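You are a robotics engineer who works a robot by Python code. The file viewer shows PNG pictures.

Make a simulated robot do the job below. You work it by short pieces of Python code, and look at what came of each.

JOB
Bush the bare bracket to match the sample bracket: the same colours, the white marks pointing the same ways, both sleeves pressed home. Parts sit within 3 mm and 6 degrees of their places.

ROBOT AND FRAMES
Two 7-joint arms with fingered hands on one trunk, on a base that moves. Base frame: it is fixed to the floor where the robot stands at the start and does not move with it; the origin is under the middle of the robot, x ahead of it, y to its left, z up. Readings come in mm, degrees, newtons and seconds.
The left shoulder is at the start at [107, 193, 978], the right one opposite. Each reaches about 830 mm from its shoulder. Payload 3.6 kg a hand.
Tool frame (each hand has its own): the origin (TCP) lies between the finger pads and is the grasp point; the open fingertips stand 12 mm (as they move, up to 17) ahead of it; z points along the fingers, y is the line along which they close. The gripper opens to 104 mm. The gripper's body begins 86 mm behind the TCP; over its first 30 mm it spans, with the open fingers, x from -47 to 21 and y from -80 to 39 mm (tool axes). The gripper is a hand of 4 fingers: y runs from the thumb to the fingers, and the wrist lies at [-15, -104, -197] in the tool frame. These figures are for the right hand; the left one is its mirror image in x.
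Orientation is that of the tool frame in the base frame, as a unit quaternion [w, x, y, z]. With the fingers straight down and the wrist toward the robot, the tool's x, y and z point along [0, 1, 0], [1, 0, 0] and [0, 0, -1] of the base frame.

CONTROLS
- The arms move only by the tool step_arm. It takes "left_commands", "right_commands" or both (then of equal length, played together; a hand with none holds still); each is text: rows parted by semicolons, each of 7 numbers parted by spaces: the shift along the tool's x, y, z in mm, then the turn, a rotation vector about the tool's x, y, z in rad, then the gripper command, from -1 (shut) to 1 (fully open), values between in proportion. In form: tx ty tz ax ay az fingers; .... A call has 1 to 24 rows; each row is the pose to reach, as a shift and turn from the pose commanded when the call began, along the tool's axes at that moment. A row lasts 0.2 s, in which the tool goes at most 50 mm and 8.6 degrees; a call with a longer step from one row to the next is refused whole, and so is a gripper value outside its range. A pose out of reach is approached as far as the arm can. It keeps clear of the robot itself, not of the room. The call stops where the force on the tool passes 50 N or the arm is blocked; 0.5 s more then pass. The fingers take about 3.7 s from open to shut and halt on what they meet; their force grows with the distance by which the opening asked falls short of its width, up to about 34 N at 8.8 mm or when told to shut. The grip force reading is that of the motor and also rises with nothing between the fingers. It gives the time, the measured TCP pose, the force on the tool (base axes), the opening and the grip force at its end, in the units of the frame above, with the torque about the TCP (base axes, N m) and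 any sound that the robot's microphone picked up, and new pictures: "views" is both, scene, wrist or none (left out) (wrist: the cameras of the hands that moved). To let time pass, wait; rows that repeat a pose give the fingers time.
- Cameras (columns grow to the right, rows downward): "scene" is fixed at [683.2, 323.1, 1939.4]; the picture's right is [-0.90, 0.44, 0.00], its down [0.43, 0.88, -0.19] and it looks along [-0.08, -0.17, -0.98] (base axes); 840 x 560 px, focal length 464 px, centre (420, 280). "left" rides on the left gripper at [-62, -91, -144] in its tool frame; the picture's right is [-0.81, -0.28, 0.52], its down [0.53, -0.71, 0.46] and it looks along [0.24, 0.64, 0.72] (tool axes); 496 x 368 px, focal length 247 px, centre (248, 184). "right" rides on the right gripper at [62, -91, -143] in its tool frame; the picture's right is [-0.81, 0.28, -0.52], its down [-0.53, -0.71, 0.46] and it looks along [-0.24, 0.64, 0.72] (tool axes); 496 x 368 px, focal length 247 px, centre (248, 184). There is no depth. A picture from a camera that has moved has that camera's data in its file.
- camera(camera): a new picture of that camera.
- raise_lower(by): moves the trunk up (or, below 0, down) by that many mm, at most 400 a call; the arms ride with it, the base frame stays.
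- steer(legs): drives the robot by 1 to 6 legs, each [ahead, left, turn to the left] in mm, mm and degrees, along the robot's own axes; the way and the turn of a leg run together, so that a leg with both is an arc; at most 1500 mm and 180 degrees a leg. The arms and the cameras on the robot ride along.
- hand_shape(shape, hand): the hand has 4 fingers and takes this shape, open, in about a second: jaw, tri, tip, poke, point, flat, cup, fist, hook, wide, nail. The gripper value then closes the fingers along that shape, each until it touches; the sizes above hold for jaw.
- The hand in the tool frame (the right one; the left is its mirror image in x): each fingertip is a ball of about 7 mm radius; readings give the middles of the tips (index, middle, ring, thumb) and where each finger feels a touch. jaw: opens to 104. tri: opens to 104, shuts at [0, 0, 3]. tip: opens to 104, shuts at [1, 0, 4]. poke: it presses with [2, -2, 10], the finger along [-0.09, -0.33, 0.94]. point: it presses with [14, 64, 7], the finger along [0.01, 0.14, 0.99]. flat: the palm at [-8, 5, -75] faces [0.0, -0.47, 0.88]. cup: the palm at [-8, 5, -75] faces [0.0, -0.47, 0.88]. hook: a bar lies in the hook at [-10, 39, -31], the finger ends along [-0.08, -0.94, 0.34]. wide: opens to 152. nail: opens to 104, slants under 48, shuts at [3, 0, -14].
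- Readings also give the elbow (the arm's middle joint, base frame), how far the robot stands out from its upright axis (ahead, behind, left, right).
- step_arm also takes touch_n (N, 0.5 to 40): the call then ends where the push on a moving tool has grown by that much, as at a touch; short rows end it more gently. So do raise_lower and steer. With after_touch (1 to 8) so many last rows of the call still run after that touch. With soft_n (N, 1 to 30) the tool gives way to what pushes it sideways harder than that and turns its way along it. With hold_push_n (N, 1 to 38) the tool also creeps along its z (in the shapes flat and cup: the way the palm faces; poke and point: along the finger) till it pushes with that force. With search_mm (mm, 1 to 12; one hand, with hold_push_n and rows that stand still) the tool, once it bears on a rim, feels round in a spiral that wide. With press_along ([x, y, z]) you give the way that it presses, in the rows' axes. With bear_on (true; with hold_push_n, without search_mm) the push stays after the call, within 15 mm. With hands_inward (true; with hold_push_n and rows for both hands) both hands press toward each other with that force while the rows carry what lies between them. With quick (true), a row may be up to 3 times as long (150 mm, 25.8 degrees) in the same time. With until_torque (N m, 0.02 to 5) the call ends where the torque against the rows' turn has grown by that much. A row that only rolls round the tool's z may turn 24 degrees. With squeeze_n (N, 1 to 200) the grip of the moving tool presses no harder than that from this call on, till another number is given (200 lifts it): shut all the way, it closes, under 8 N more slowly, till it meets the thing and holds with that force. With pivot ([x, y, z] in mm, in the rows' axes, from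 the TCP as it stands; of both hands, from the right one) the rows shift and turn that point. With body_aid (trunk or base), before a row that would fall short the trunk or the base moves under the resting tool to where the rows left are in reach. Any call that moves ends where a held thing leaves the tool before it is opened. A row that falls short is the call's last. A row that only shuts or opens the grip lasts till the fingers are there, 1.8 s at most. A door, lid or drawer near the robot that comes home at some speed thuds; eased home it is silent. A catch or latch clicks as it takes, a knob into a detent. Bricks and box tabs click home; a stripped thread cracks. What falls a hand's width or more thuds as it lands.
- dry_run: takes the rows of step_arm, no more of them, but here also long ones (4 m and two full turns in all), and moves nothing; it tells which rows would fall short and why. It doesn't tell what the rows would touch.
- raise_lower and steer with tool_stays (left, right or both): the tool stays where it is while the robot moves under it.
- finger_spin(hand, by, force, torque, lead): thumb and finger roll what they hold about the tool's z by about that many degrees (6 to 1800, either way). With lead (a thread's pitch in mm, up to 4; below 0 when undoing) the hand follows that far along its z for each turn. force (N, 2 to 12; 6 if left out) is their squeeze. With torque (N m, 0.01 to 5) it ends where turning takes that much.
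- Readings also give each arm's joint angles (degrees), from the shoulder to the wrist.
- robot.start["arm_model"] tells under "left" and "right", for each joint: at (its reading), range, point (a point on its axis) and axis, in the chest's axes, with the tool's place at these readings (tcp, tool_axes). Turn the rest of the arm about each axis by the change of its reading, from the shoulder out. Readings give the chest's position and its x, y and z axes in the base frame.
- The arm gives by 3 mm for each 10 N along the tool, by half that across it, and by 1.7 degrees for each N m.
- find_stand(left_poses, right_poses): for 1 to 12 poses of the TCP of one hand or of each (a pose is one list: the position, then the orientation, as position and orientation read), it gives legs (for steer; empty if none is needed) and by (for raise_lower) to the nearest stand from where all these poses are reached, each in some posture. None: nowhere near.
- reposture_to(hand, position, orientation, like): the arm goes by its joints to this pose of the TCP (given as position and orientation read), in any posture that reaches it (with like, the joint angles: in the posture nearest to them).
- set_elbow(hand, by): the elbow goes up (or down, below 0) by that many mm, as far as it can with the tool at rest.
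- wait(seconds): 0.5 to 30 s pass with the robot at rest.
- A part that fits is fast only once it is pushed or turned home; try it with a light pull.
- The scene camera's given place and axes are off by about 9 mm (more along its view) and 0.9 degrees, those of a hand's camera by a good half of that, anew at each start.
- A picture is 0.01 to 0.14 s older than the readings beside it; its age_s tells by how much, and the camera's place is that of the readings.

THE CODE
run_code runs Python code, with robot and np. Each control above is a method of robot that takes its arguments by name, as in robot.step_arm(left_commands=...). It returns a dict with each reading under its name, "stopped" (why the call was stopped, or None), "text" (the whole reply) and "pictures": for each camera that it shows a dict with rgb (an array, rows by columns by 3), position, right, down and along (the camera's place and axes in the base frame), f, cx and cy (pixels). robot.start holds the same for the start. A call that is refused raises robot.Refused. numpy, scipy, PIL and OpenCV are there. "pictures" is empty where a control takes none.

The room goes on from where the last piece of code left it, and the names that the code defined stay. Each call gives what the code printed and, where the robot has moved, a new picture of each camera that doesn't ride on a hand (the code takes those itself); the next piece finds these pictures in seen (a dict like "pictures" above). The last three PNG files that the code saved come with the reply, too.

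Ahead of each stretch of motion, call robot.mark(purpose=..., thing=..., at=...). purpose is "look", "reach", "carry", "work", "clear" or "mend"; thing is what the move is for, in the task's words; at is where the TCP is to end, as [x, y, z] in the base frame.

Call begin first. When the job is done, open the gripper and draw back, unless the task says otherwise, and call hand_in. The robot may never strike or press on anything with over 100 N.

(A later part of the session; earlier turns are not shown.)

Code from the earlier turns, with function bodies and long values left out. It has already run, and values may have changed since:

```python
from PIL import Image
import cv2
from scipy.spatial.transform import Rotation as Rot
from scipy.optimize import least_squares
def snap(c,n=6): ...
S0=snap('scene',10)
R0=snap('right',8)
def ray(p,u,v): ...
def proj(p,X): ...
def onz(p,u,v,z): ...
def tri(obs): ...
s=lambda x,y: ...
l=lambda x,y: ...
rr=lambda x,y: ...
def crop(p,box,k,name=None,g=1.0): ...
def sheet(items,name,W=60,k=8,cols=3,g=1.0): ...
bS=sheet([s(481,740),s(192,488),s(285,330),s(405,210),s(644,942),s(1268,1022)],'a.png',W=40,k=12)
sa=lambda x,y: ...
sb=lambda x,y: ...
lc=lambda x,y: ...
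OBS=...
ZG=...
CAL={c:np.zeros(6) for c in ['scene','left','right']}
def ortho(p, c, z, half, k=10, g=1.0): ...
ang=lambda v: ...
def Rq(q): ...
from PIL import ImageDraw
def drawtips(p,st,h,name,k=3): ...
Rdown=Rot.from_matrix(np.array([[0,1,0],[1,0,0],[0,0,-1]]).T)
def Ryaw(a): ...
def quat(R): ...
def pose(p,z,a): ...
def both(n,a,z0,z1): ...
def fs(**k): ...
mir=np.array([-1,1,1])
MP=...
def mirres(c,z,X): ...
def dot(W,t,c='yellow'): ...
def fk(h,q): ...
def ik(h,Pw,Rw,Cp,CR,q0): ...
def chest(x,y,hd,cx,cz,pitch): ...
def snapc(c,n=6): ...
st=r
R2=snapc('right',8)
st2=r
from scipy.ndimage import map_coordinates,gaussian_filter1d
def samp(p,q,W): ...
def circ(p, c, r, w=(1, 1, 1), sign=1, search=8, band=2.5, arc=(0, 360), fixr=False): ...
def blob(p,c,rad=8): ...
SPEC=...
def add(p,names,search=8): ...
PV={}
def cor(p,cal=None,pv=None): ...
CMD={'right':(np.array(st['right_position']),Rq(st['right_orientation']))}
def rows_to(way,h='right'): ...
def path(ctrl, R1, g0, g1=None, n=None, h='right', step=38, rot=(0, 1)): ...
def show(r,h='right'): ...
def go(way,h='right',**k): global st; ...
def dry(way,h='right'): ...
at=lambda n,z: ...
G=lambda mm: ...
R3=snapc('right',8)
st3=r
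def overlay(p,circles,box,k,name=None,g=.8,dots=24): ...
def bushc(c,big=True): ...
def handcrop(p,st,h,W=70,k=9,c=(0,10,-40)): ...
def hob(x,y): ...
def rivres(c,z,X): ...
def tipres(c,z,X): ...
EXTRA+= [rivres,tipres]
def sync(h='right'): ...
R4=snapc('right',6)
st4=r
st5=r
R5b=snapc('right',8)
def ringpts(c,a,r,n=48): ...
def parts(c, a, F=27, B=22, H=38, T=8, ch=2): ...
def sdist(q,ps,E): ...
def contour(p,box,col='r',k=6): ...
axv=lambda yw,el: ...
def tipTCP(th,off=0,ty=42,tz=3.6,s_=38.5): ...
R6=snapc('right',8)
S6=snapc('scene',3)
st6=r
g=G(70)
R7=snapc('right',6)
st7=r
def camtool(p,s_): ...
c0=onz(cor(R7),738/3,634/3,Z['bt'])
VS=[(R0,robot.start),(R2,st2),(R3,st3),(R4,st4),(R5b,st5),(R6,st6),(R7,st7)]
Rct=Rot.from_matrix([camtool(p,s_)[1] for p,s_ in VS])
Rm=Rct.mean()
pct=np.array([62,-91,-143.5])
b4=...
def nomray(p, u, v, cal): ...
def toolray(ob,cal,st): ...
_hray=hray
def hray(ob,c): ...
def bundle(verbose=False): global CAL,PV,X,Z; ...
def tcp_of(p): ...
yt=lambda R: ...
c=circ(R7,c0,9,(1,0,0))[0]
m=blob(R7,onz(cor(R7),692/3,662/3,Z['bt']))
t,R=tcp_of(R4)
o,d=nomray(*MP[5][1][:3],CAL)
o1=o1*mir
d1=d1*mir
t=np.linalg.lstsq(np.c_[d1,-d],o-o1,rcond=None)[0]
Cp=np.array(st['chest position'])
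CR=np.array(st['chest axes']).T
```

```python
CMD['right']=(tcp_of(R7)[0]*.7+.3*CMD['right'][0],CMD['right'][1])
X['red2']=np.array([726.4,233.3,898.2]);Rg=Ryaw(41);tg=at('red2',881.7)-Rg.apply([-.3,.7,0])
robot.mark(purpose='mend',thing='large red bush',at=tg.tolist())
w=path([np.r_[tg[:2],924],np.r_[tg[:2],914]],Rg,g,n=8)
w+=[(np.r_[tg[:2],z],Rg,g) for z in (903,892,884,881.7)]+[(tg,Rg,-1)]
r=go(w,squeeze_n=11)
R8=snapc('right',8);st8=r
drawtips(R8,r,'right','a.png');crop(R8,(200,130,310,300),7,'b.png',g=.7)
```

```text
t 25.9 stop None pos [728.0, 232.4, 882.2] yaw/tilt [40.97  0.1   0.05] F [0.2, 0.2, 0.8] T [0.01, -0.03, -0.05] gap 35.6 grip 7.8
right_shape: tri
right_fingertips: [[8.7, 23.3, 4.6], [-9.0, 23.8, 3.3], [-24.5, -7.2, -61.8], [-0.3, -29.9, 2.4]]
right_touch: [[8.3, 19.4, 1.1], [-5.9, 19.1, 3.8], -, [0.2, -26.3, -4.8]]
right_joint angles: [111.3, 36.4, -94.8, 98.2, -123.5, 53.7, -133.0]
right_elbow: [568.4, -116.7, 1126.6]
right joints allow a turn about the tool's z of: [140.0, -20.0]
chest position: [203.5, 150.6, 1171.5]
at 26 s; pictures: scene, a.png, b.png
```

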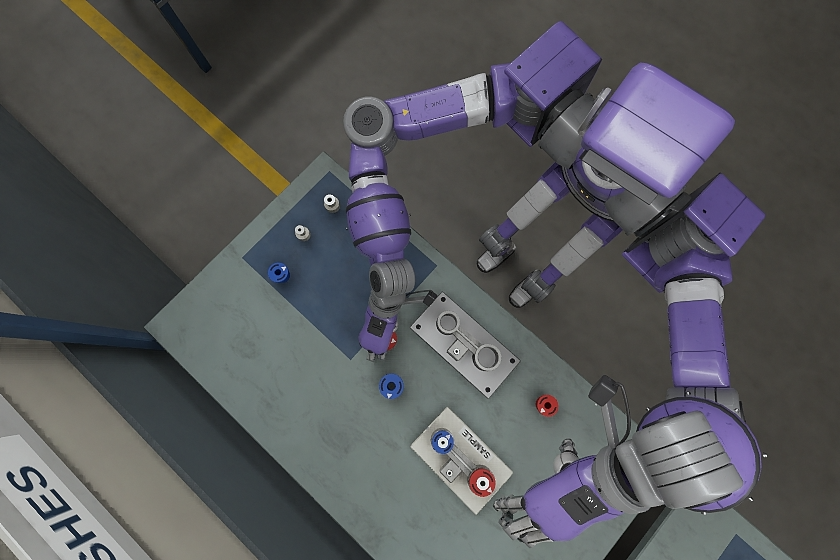

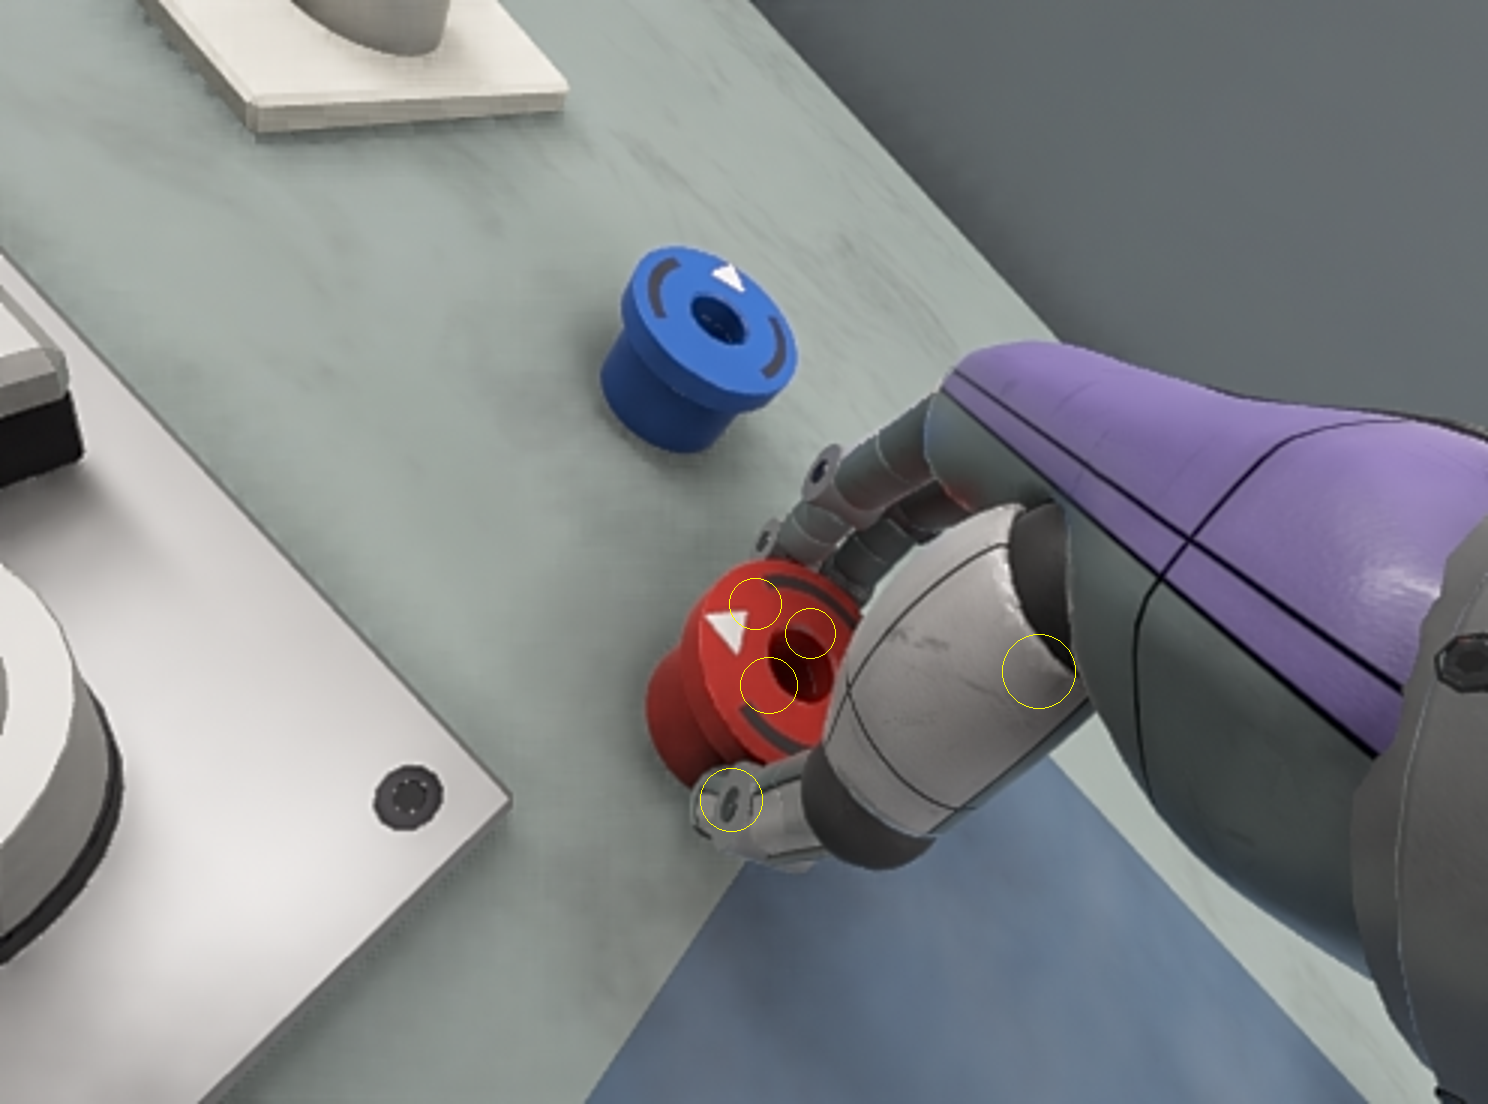

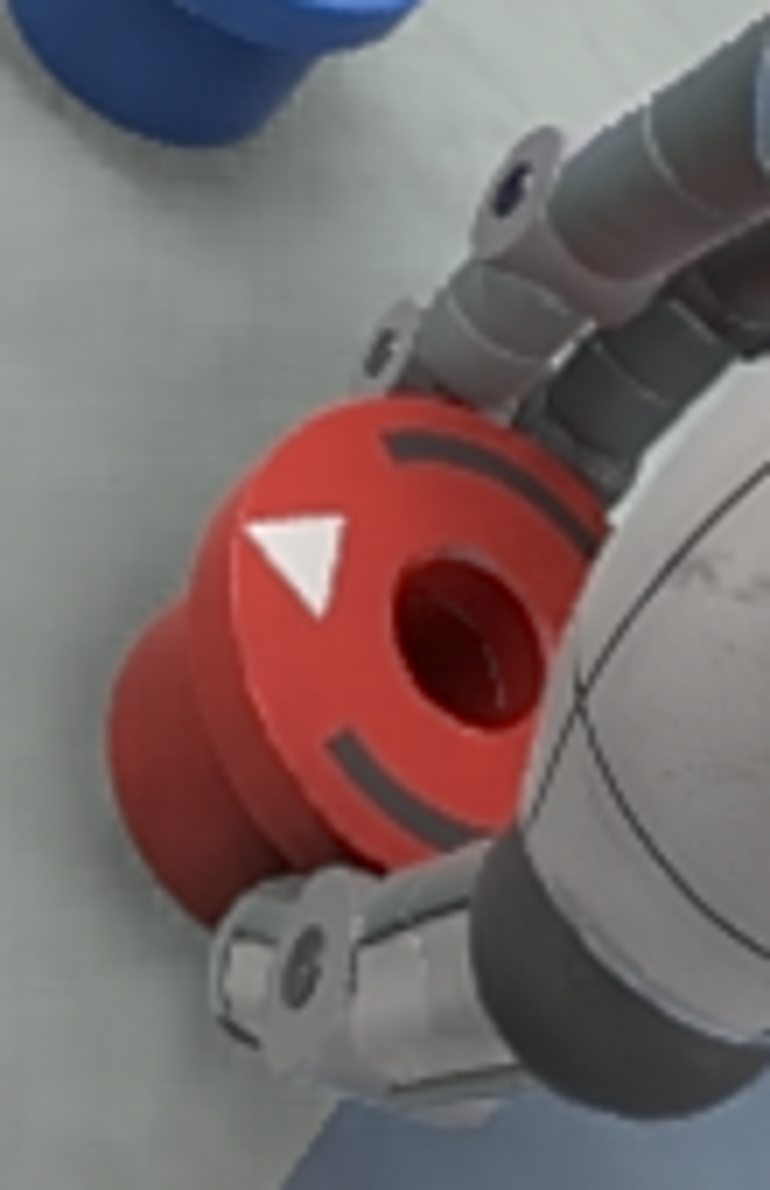

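```python
def orthoR(p,c,a_,half=30,k=12):
    q=cor(p);n=int(2*half*k);t=(np.arange(n)+.5)/k-half;e1=axv(a_,0);e2=axv(a_-90,0)
    W=c+t[None,:,None]*e1+t[:,None,None]*e2;uv=(proj(q,W)-.5).astype(np.float32)
    return np.clip(cv2.remap(p['img'].astype(np.float32),uv[...,0],uv[...,1],cv2.INTER_CUBIC),0,255).astype(np.uint8)
a_s=ang(blob(S0,onz(cor(S0),*bS(1145,775)[1:],898))-X['redS']);print(a_s)
Image.fromarray(np.hstack([orthoR(R6,X['blueL2'],52.2),orthoR(R5b,X['redS'],a_s)])).save('a.png')
```

```text
16.088935989384513
at 26 s; pictures: a.png
```

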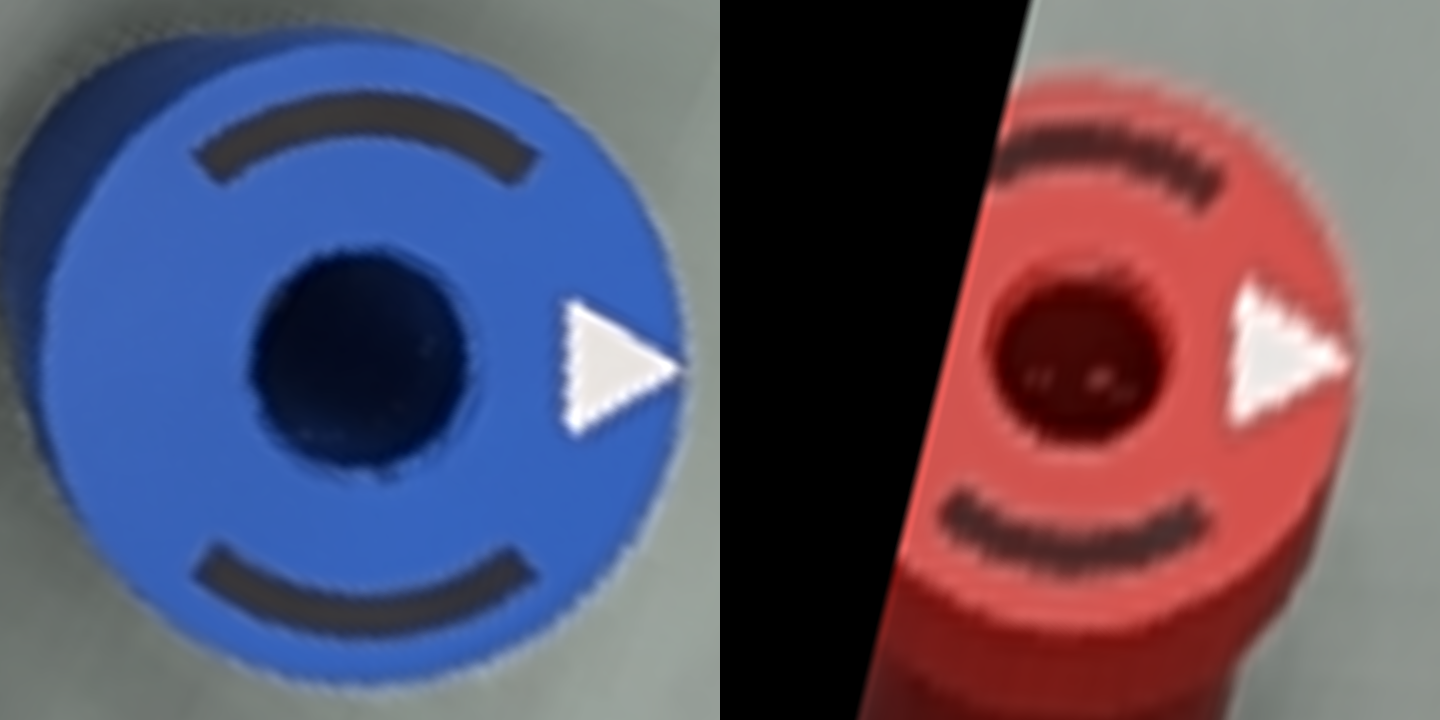

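```python
def toolcam(p):
    q=dict(p);q['M']=Rm.as_matrix();q['position']=pct;return cor(q,CAL,{})
def bushmodel(big):
    F,B,Hh,so_,si=(27,22.2,9,22.8,18.9) if big else (23,18.2,7,18.9,15.5);E=[]
    u=lambda a:np.array([np.cos(np.radians(a)),np.sin(np.radians(a)),0]);z=np.array([0,0,1.])
    # point, tangent, a point off the colour side, kind
    for s_ in (90,270):
        for a in np.arange(-34,35,6): E+=[(so_*u(s_+a),u(s_+a+90),-u(s_+a),'c'),(si*u(s_+a),u(s_+a+90),u(s_+a),'c')]
        for sg in (-1,1):
            for r_ in np.linspace(si+1,so_-1,4): E.append((r_*u(s_+sg*40),u(s_+sg*40),-sg*u(s_+sg*40+90),'c'))
    T=[np.array(v) for v in [(F-10.1,5.8,.4),(F-.4,0,.4),(F-10.1,-5.8,.4)]];cT=sum(T)/3
    for i in range(3):
        for f in np.linspace(.2,.8,6): P_=T[i]*(1-f)+T[i-1]*f;E.append((P_,T[i]-T[i-1],cT-P_,'c'))
    return E,dict(F=F,B=B)
def fitbush(p,q,c,R,big=True,col='r',occ=None,name=None,fixtilt=False):
    E,D=bushmodel(big);im=p['img'];ch=(im[...,0]-im[...,1])/(im[...,0]+im[...,1]+10) if col=='r' else (im[...,2]-im[...,0])/(im[...,0]+im[...,2]+10)
    c=np.array(c,float)
    for rng in (5,3,3,2,2,1.5):
        a=R.apply([0,0,1]);EE=list(E)
        ps=parts(c-38*a,a,D['F'],D['B'])
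        for r_,z_ in [(D['F'],0),(D['F'],-8),(D['B'],-36),(D['B']-2,-38)]:
            for t in np.radians(np.arange(0,360,6)):
                uu=np.array([np.cos(t),np.sin(t),0]);EE.append((r_*uu+[0,0,z_],np.array([-uu[1],uu[0],0]),uu,'s'))
        Pm=np.array([e[0] for e in EE]);W=R.apply(Pm)+c;uv=proj(q,W)
        tg_=proj(q,W+.01*R.apply([e[1] for e in EE]))-uv;n=np.c_[-tg_[:,1],tg_[:,0]];n/=np.linalg.norm(n,axis=1)[:,None]
        n*=np.sign(((proj(q,W+.01*R.apply([e[2] for e in EE]))-uv)*n).sum(1))[:,None]
        ok=np.array([e[3]=='c' for e in EE])|(sdist(q,ps,uv)>-.1)
        if occ is not None: ok&=np.array([cv2.pointPolygonTest(np.float32(occ),(float(x),float(y)),True)<-1.5 for x,y in uv])
        ts=np.arange(-rng-1,rng+1.01,.1);S_=uv[:,None]+ts[None,:,None]*n[:,None]-.5
        v=map_coordinates(ch,[S_[...,1],S_[...,0]],order=1,mode='nearest');gr=-gaussian_filter1d(v,5,axis=1,order=1,mode='nearest')[:,10:-10];i=gr.argmax(1)
        ok&=(gr.max(1)>.005)&(i>0)&(i<gr.shape[1]-1);off=ts[10:-10][i];sil=np.array([e[3]=='s' for e in EE])
        def f(x):
            RR=R*Rot.from_rotvec(x[3:6]*([0,0,1] if fixtilt else 1))
            return np.r_[(((proj(q,RR.apply(Pm)+c+x[:3])-uv)*n).sum(1)-off+x[6])[ok],x[6]*2,x[3:6]*1e-2]
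        so=least_squares(f,np.zeros(7),loss='cauchy',f_scale=.15*rng,x_scale=[1,1,1,.03,.03,.03,1]);c=c+so.x[:3];R=R*Rot.from_rotvec(so.x[3:6])
    if name:
        u0,v0=proj(q,c-15*a).astype(int);box=(u0-55,v0-55,u0+55,v0+55);I=crop(p,box,8,g=.7);d=ImageDraw.Draw(I)
        for (x,y) in (proj(q,R.apply(Pm[ok])+c)-box[:2])*8: d.ellipse((x-1.5,y-1.5,x+1.5,y+1.5),fill='yellow')
        I.save(name)
    return c,R,(round(float(np.median(abs(so.fun))),2),int(ok.sum()),round(float(so.x[6]),2))
Rz=lambda a:Rot.from_euler('z',a,degrees=True)
def desc(c,R,e=None): print('top',c,'mark',round(ang(R.apply([1,0,0])),1),'lean',np.degrees(R.apply([0,0,1])[:2]),'foot',c-R.apply([0,0,38]),e)
for p in (R6,R7,R8): desc(*fitbush(p,cor(p),X['blueL2'],Rz(52),col='b'))
desc(*fitbush(R7,cor(R7),X['red2'],Rz(137)))
OCC=np.array([(290,200),(283,215),(278,230),(274,249),(252,255),(236,256),(228,270),(260,300),(340,260)])
Rb=Ryaw(41).inv()*Rz(137.3)
hb=fitbush(R8,toolcam(R8),[0,0,-16],Rb,occ=OCC,name='a.png');desc(*hb);print(ang(Rb.apply([1,0,0])))
desc(*fitbush(R4,toolcam(R4),[-1,0,-1.5],Ryaw(15).inv()*Rz(59),occ=OCC))
```

```text
top [757.92 333.07 895.09] mark 49.8 lean [ 0.18 -0.07] foot [757.8  333.12 857.09] (0.15, 120, 0.27)
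top [758.5  333.25 896.38] mark 54.3 lean [1.2  0.31] foot [757.7  333.04 858.39] (0.12, 133, 0.21)
top [759.25 334.23 898.19] mark 56.8 lean [0.59 0.46] foot [758.85 333.92 860.2 ] (0.17, 144, 0.35)
top [728.44 231.93 895.88] mark 134.3 lean [ 1.6  -0.23] foot [727.37 232.09 857.89] (0.17, 127, 0.28)
top [ -0.29  -1.83 -18.04] mark -6.4 lean [-0.23  1.89] foot [-0.14 -3.09 19.94] (0.2, 96, 0.62)
-6.299999999999998
top [-1.    0.52 -2.07] mark 43.0 lean [ 0.4  -0.86] foot [-1.27  1.09 35.92] (0.15, 95, -0.13)
at 26 s; pictures: a.png
```

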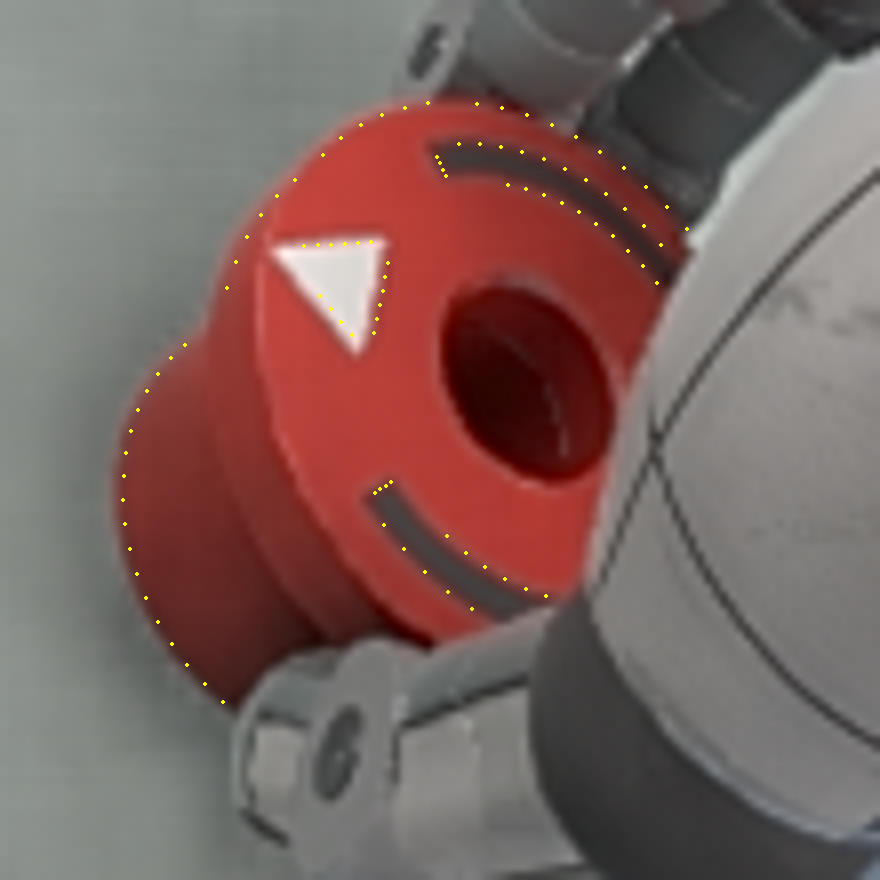

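```python
def bushmodel(big):
    F,B,Hh,so_,si=(27,22.2,9,22.8,18.9) if big else (23,18.2,7,18.9,15.5);E=[]
    u=lambda a:np.array([np.cos(np.radians(a)),np.sin(np.radians(a)),0])
    # point, tangent, way to the bright side, channel (d strong, w weak), silhouette?
    for s_ in (90,270):
        for a in np.arange(-34,35,6): E+=[(so_*u(s_+a),u(s_+a+90),u(s_+a),'d',0),(si*u(s_+a),u(s_+a+90),-u(s_+a),'d',0)]
        for sg in (-1,1):
            for r_ in np.linspace(si+1,so_-1,4): E.append((r_*u(s_+sg*40),u(s_+sg*40),sg*u(s_+sg*40+90),'d',0))
    T=[np.array(v) for v in [(F-10.1,5.8,.4),(F-.2,0,.4),(F-10.1,-5.8,.4)]];cT=sum(T)/3
    for i in range(3):
        for f in np.linspace(.2,.8,7): P_=T[i]*(1-f)+T[i-1]*f;E.append((P_,T[i]-T[i-1],cT-P_,'w',0))
    for a in range(0,360,12): E.append((Hh*u(a)-[0,0,.7],u(a+90),u(a),'d',0))
    for r_,z_ in [(F,0),(F,-8),(B,-36),(B-2,-38)]:
        for a in range(0,360,6): E.append((r_*u(a)+[0,0,z_],u(a+90),u(a),'w',1))
    for a in range(0,360,8): E.append((F*u(a),u(a+90),-u(a),'d',2))
    return E,dict(F=F,B=B)
def fitedges(p,q,c,R,E,partsf,CH,occ=None,name=None,mask=(1,1,1,1,1,1),rngs=(4,3,2,2,1.5,1.5),W_=55):
    c=np.array(c,float);mask=np.array(mask)
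    Pm=np.array([e[0] for e in E]);kind=np.array([e[4] for e in E]);chn=np.array([e[3] for e in E])
    for rng in rngs:
        W=R.apply(Pm)+c;uv=proj(q,W)
        tg_=proj(q,W+.01*R.apply([e[1] for e in E]))-uv;n=np.c_[-tg_[:,1],tg_[:,0]];n/=np.linalg.norm(n,axis=1)[:,None]
        n*=np.sign(((proj(q,W+.01*R.apply([e[2] for e in E]))-uv)*n).sum(1))[:,None]
        sd_=sdist(q,partsf(c,R),uv);ok=(kind==0)|((kind==1)&(sd_>-.1))|((kind==2)&(sd_<-3))
        if occ is not None: ok&=np.array([cv2.pointPolygonTest(np.float32(occ),(float(x),float(y)),True)<-1.5 for x,y in uv])
        ts=np.arange(-rng-1,rng+1.01,.05);S_=uv[:,None]+ts[None,:,None]*n[:,None]-.5;v=np.zeros(S_.shape[:2])
        for k,ch in CH.items(): v[chn==k]=map_coordinates(ch,[S_[chn==k][...,1],S_[chn==k][...,0]],order=3,mode='nearest')
        gr=gaussian_filter1d(v,8,axis=1,order=1,mode='nearest')[:,20:-20]*20;i=gr.argmax(1)
        ok&=(gr.max(1)>8)&(i>0)&(i<gr.shape[1]-1);off=ts[20:-20][i]
        def f(x):
            y=x[:6]*mask;RR=R*Rot.from_rotvec(y[3:6]/30)
            return np.r_[(((proj(q,RR.apply(Pm)+c+y[:3])-uv)*n).sum(1)-off+x[6])[ok],x[6]*2,x[:6]*1e-3]
        so=least_squares(f,np.zeros(7),loss='soft_l1' if rng>2 else 'cauchy',f_scale=.25*rng);y=so.x[:6]*mask;c=c+y[:3];R=R*Rot.from_rotvec(y[3:6]/30)
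    if name:
        u0,v0=proj(q,c-R.apply([0,0,15])).astype(int);box=(u0-W_,v0-W_,u0+W_,v0+W_);k=440//W_;I=crop(p,box,k,g=.7);d=ImageDraw.Draw(I)
        for (x,y) in (proj(q,R.apply(Pm[ok])+c)-box[:2])*k: d.ellipse((x-1.5,y-1.5,x+1.5,y+1.5),fill='yellow')
        I.save(name)
    return c,R,(round(float(np.median(abs(so.fun))),2),int(ok.sum()),round(float(so.x[6]),2))
def fitbush(p,q,c,R,big=True,col='r',toponly=False,nobore=False,**k):
    E,D=bushmodel(big);im=p['img']
    if toponly: E=[e for e in E if e[0][2]>-9]
    if nobore: E=[e for e in E if abs(e[0][2]+.7)>.01]
    CH={'d':im[...,0],'w':im[...,1]} if col=='r' else {'d':im[...,2],'w':im[...,0]}
    return fitedges(p,q,c,R,E,lambda c,R:parts(c-R.apply([0,0,38]),R.apply([0,0,1]),D['F'],D['B'])[int(toponly):],CH,**k)
for p in (R6,R7,R8): desc(*fitbush(p,cor(p),X['blueL2'],Rz(52),col='b',name='b.png'))
desc(*fitbush(S6,cor(S6),X['blueL2'],Rz(52),col='b',mask=(1,1,0,0,0,1),rngs=(1.5,1,1)))
desc(*fitbush(R7,cor(R7),X['red2'],Rz(137)))
hb=fitbush(R8,toolcam(R8),[0,-1,-17],Rb,occ=OCC,name='a.png');desc(*hb)
desc(*fitbush(R4,toolcam(R4),[-1,0,-1.5],Ryaw(15).inv()*Rz(59),occ=OCC))
```

```text
top [756.53 332.74 898.15] mark 51.6 lean [0.03 0.88] foot [756.52 332.16 860.15] (0.14, 195, -0.06)
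top [755.74 332.93 899.55] mark 51.6 lean [0.56 0.38] foot [755.37 332.68 861.55] (0.12, 202, -0.11)
top [755.79 331.58 901.44] mark 51.7 lean [0.34 0.37] foot [755.57 331.34 863.44] (0.13, 213, -0.18)
top [755.91 332.59 898.2 ] mark 52.1 lean [0. 0.] foot [755.91 332.59 860.2 ] (0.15, 174, 0.05)
top [726.02 233.78 899.26] mark 138.0 lean [ 0.45 -0.38] foot [725.72 234.03 861.26] (0.17, 204, -0.18)
top [  0.78  -2.36 -18.61] mark -7.0 lean [0.13 2.16] foot [ 0.69 -3.79 19.36] (0.16, 138, -0.17)
top [-1.41  0.53 -2.94] mark 43.1 lean [0.87 0.84] foot [-1.99 -0.03 35.05] (0.13, 151, -0.17)
at 26 s; pictures: b.png, a.png
```

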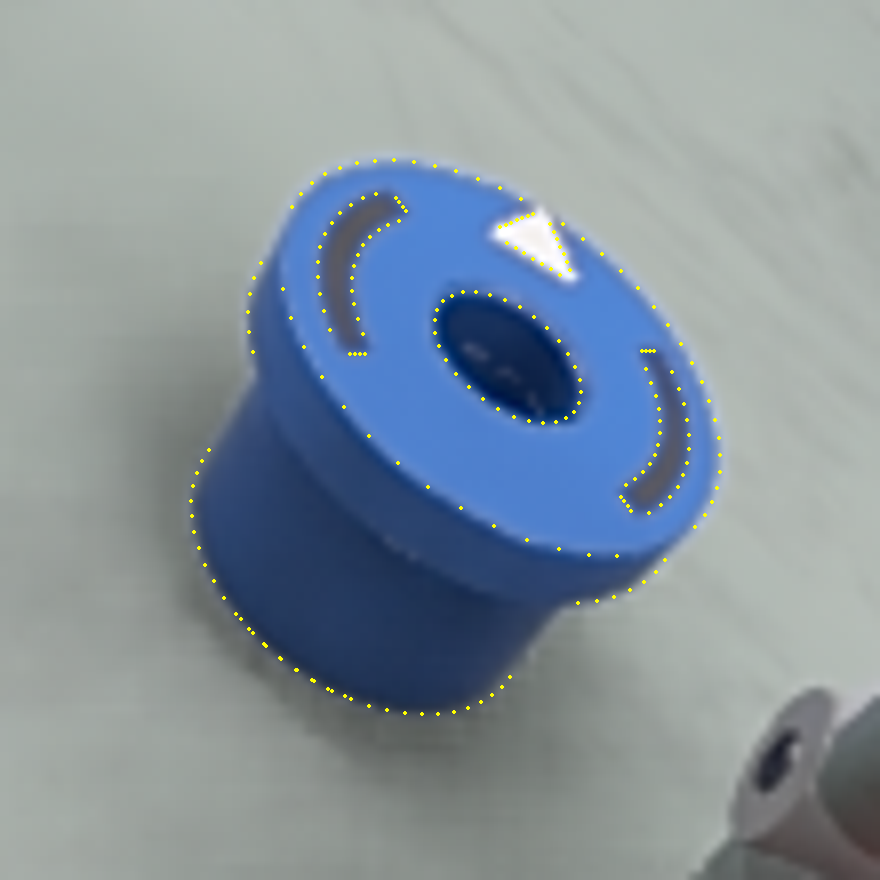

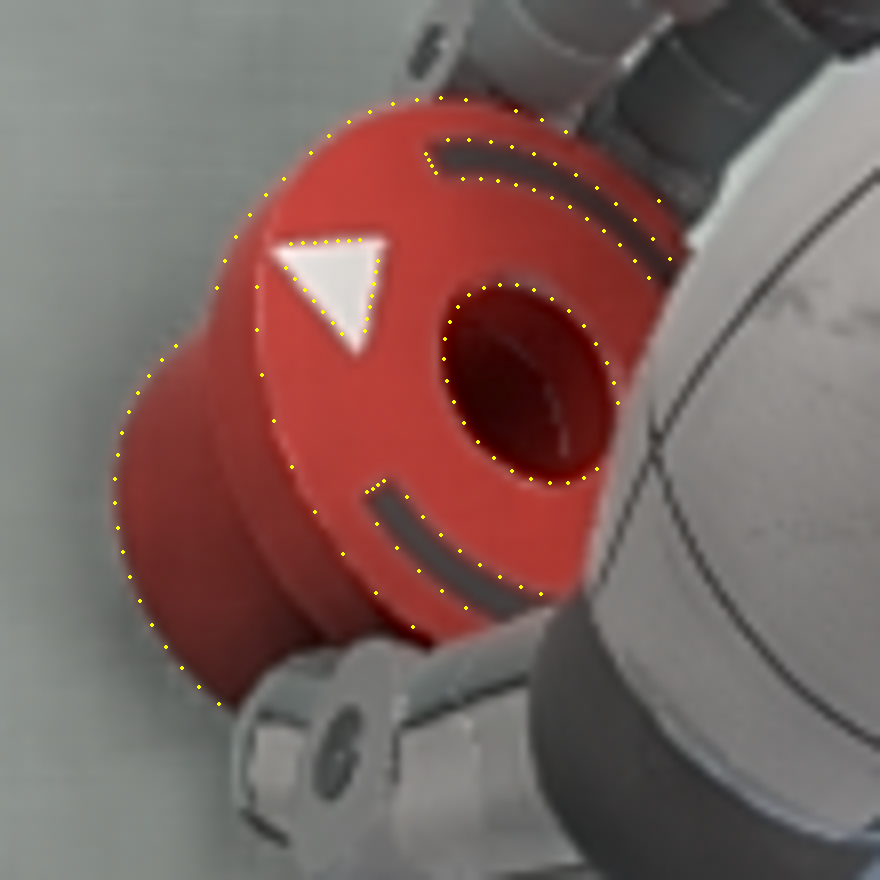

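```python
robot.mark(purpose='carry',thing='large red bush',at=at('eL',927).tolist())
p0=CMD['right'][0]
r=go([(p0+[0,0,z],Rg,-1) for z in (5,13,23,32)])
R9=snapc('right',5)
hb=fitbush(R9,toolcam(R9),hb[0],hb[1],occ=OCC,name='a.png');desc(*hb)
R9b=snapc('right',5)
hb=fitbush(R9b,toolcam(R9b),hb[0],hb[1],occ=OCC,name='a.png');desc(*hb)
```

```text
t 27.2 stop None pos [726.3, 230.4, 913.9] yaw/tilt [40.97  0.1   0.05] F [0.8, 0.4, -0.1] T [0.01, 0.01, 0.03] gap 37.3 grip 11.0
right_shape: tri
right_fingertips: [[8.7, 22.7, 4.9], [-7.7, 22.7, 3.7], [-25.1, -4.0, -65.8], [0.1, -29.8, 3.7]]
right_touch: [[6.9, 20.5, 2.3], [-6.3, 17.7, 3.0], -, [0.0, -24.9, -4.2]]
right_joint angles: [115.7, 37.0, -94.8, 99.6, -119.3, 55.7, -133.7]
right_elbow: [570.2, -121.1, 1143.6]
right joints allow a turn about the tool's z of: [140.0, -20.0]
chest position: [202.6, 150.1, 1170.1]
top [  0.55  -2.62 -18.64] mark -6.1 lean [-0.73  2.45] foot [ 1.04 -4.25 19.33] (0.15, 135, -0.15)
top [  0.56  -2.63 -18.65] mark -6.1 lean [-0.72  2.46] foot [ 1.04 -4.26 19.31] (0.14, 135, -0.15)
at 27 s; pictures: scene, a.png
```

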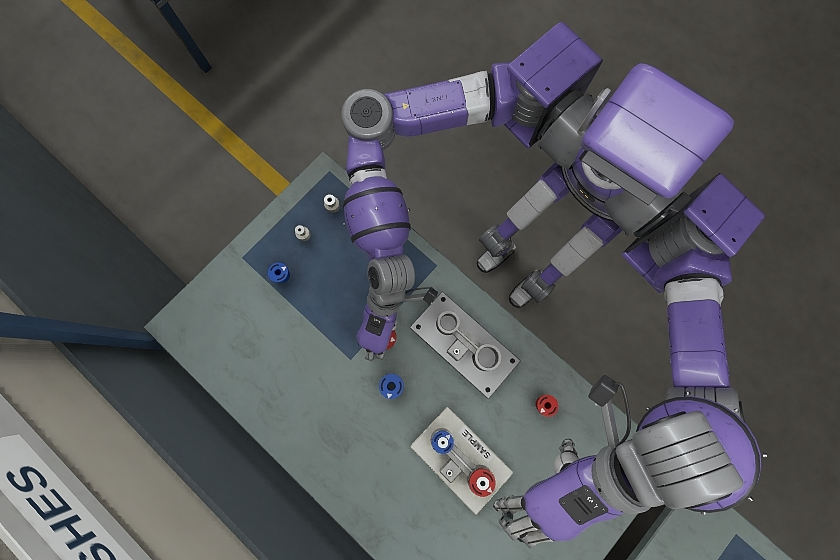

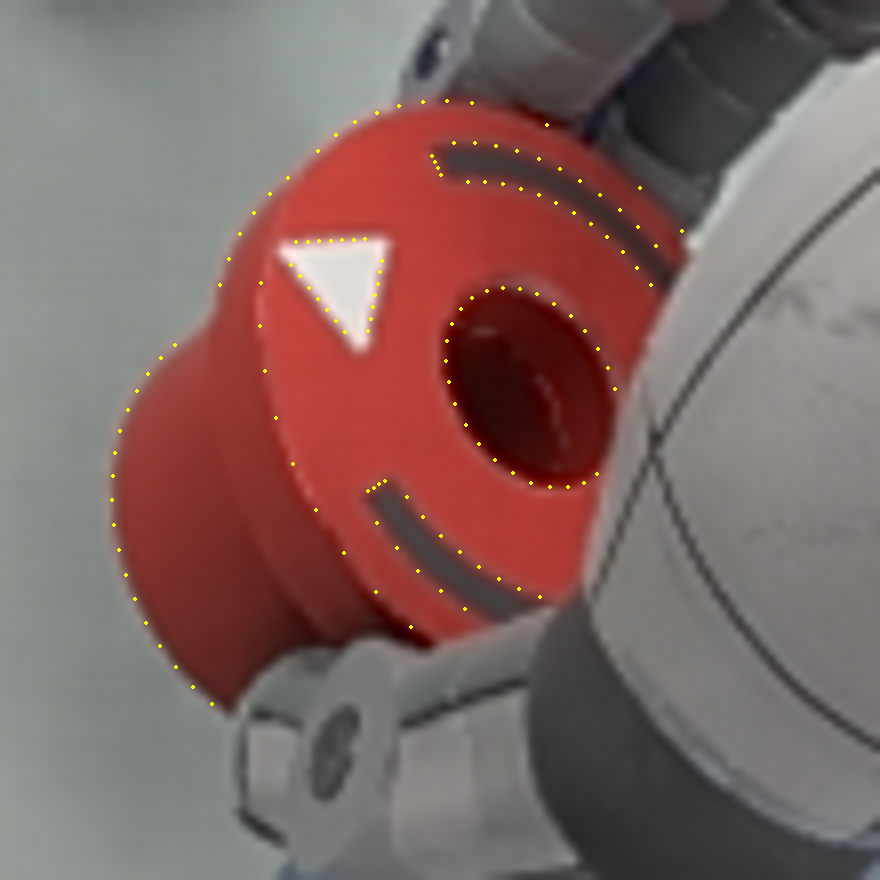

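```python
AX=np.mean([ang(X['eL']-X['eS']),ang(X['h4']-X['h1']),ang(X['h3']-X['h2'])]);print(AX)
def handfor(hb,c,Rd,bias=1.2):
    cc=hb[0]+bias*(hb[0]-pct)/np.linalg.norm(hb[0]-pct);R=Rd*hb[1].inv();return np.array(c)-R.apply(cc),R
tg,Rt=handfor(hb,at('eL',Z['e']+38+13),Rz(AX));print(tg,yt(Rt))
p0=CMD['right'][0]
robot.mark(purpose='carry',thing='large red bush',at=(tg-[0,0,22]).tolist())
w=path([p0+[0,0,50],p0+[-20,15,70],tg+[0,0,30],tg],Rt,-1,n=14);print(np.array([x[0] for x in w])[:,2])
r=go(w)
R10=snapc('right',8);st10=r;S10=snapc('scene',3)
hb=fitbush(R10,toolcam(R10),hb[0],hb[1],occ=OCC,name='b.png');desc(*hb)
crop(R10,(0,0,496,368),3,'a.png')
```

```text
111.49863201633876
[541.53 371.55 949.24] [15.43 -2.56 -0.04]
[925.18 939.47 952.73 961.83 967.5  970.84 972.49 972.8  971.97 970.11 967.24 963.27 957.77 949.24]
t 30.3 stop None pos [543.1, 369.1, 950.6] yaw/tilt [15.69 -2.29 -0.01] F [1.0, -0.3, -0.1] T [0.01, 0.0, -0.02] gap 37.4 grip 11.2
right_shape: tri
right_fingertips: [[8.7, 22.7, 4.9], [-7.7, 22.7, 3.7], [-25.1, -4.0, -65.8], [0.1, -29.8, 3.7]]
right_touch: [[6.9, 20.0, 2.0], [-6.2, 17.4, 2.9], -, [1.2, -25.7, -4.0]]
right_joint angles: [119.6, 1.6, -94.0, 108.7, -127.9, 97.6, -75.1]
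right_elbow: [566.8, 67.4, 1162.8]
right joints allow a turn about the tool's z of: [80.0, -80.0]
chest position: [202.6, 150.1, 1170.1]
top [ -0.1   -1.52 -17.26] mark -5.8 lean [-0.43  1.51] foot [ 0.19 -2.52 20.72] (0.14, 122, -0.19)
at 30 s; pictures: scene, b.png, a.png
```

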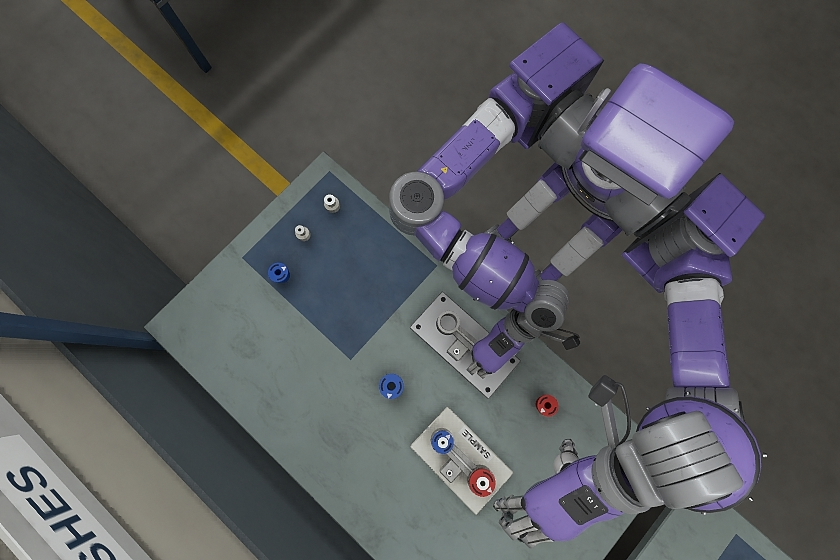

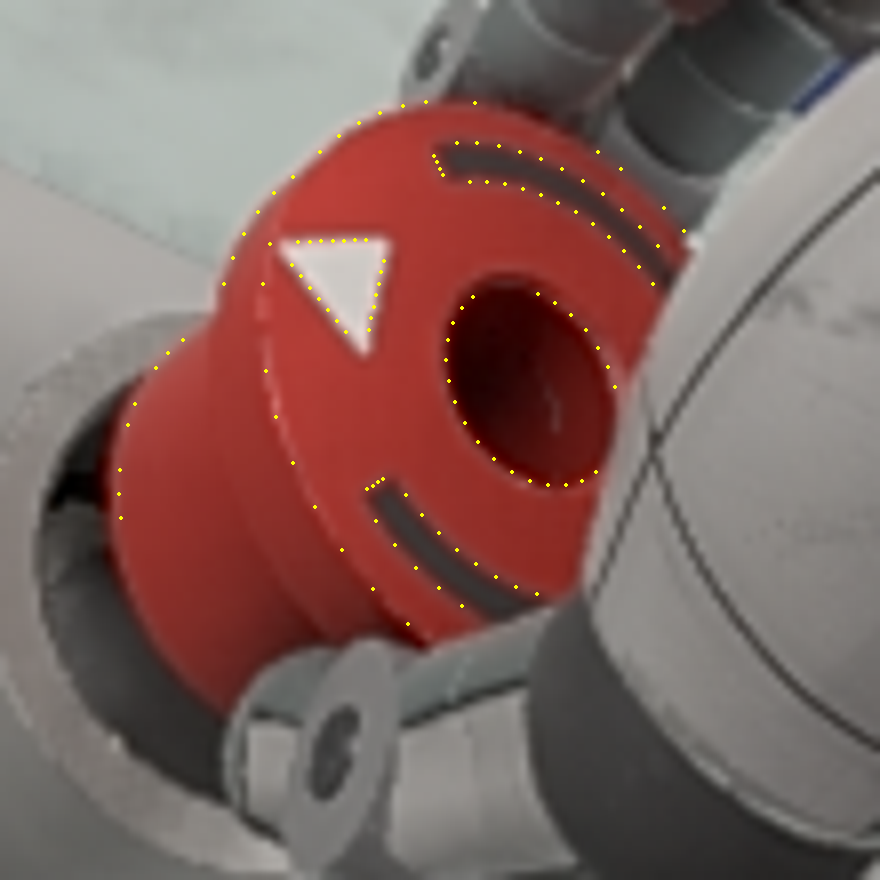

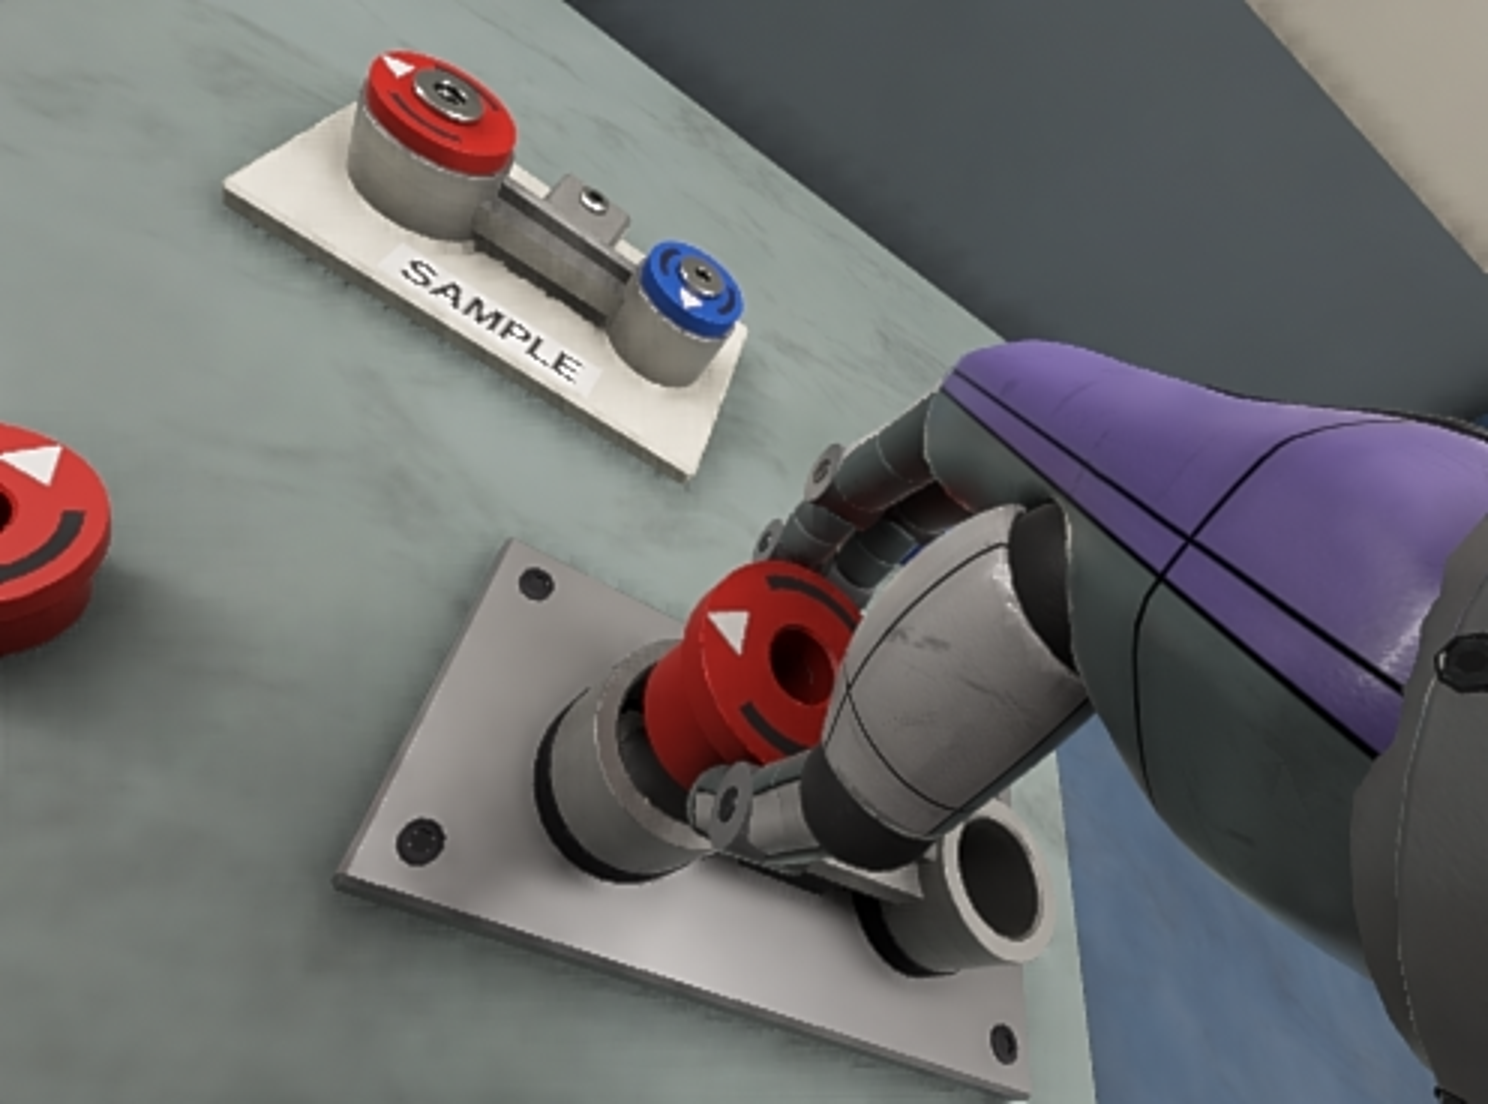

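```python
hb=fitbush(R9b,toolcam(R9b),hb[0],hb[1],occ=OCC);desc(*hb)
add(R10,['h2','h3','h4','eS'],4)
c=circ(R10,X['eL'],23.3,search=0,arc=(70,170),fixr=True);print(c,X['eL'])
sd=bundle()
for n in ['eS','eL']:print(n,X[n],np.round([np.linalg.norm(proj(cor(o[0]),X[n])-o[1:3]) for o in OBS[n]],1))
print(circ(R10,X['eL'],23.3,search=0,arc=(70,170),fixr=True))
t,R=tcp_of(R10);print(t,yt(R),CMD['right'][0],yt(CMD['right'][1]))
cc=hb[0]+1.2*(hb[0]-pct)/np.linalg.norm(hb[0]-pct);desc(t+R.apply(cc),R*hb[1])
overlay(R10,[(X['eL'],23,'yellow'),(X['eL'],29.5,'yellow'),(X['eS'],19,'yellow'),(X['eS'],25.5,'yellow')],(160,190,360,340),7,'a.png')
overlay(R5b,[(X['eL'],23,'yellow'),(X['eL'],29.5,'yellow'),(X['eS'],19,'yellow'),(X['eS'],25.5,'yellow')],(60,168,220,368),6,'b.png')
for p in (R10,R5b):
    a=fitbush(p,cor(p),X['sRed']-[0,0,3],Rz(109),toponly=True,nobore=True,mask=(1,1,0,0,0,1));b=fitbush(p,cor(p),X['sBlue']-[0,0,3],Rz(199),big=False,col='b',toponly=True,nobore=True,mask=(1,1,0,0,0,1));desc(*a);desc(*b);print(ang(a[0]-b[0]))
```

```text
top [  0.56  -2.63 -18.64] mark -6.1 lean [-0.73  2.46] foot [ 1.04 -4.26 19.32] (0.14, 135, -0.15)
h2 [562.51 209.58 874.54] d [-1.32  0.84] 6.19 0.21 72
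h3 [485.72 404.14 874.54] d [-0.9   0.03] 5.82 0.05 72
h4 [565.56 435.69 874.54] d [-1.16 -0.1 ] 6.0 0.16 72
eS [579.91 263.87 915.88] d [-0.83 -0.03] 17.87 0.15 72
(array([538.53, 370.45, 915.88]), 23.3, np.float64(0.10110864177638845), 72) [538.79 371.14 915.88]
71.4 [-3.61  1.63 -4.08  0.2  -0.13  0.35] sd [0.58 0.59 1.06 0.09 0.08 0.08] 
 {'bt': (897.9, 1.2), 'e': (915.9, 1.3), 'h': (874.0, 1.3), 'lug': (909.6, 1.4), 'mat': (859.2, 1.3), 'pl': (873.6, 1.4), 'sP': (868.9, 1.5), 'sl': (901.5, 1.3), 'slug': (900.0, 100.0), 'st': (915.4, 1.4)}
eS [580.66 263.82 915.94] [0.2 0.1 0.2 0.2 0.1]
eL [538.71 371.05 915.94] [0.1 0.2 0.2]
(array([539.17, 370.48, 915.94]), 23.3, np.float64(0.10557672287972864), 72)
[542.68 371.31 948.79] [15.6  -2.37 -0.06] [541.53 371.55 949.24] [15.43 -2.56 -0.04]
top [540.   370.9  966.43] mark 111.7 lean [0.2  0.01] foot [539.87 370.89 928.43] None
top [669.3  594.22 912.45] mark 109.4 lean [0. 0.] foot [669.3  594.22 874.45] (0.19, 154, -0.14)
top [706.34 485.4  912.45] mark -161.1 lean [0. 0.] foot [706.34 485.4  874.45] (0.2, 161, -0.04)
108.7962472077683
top [669.21 593.64 912.45] mark 108.3 lean [0. 0.] foot [669.21 593.64 874.45] (0.13, 161, -0.13)
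top [706.69 485.08 912.45] mark -161.1 lean [0. 0.] foot [706.69 485.08 874.45] (0.2, 156, -0.06)
109.04923379936281
at 30 s; pictures: a.png, b.png
```

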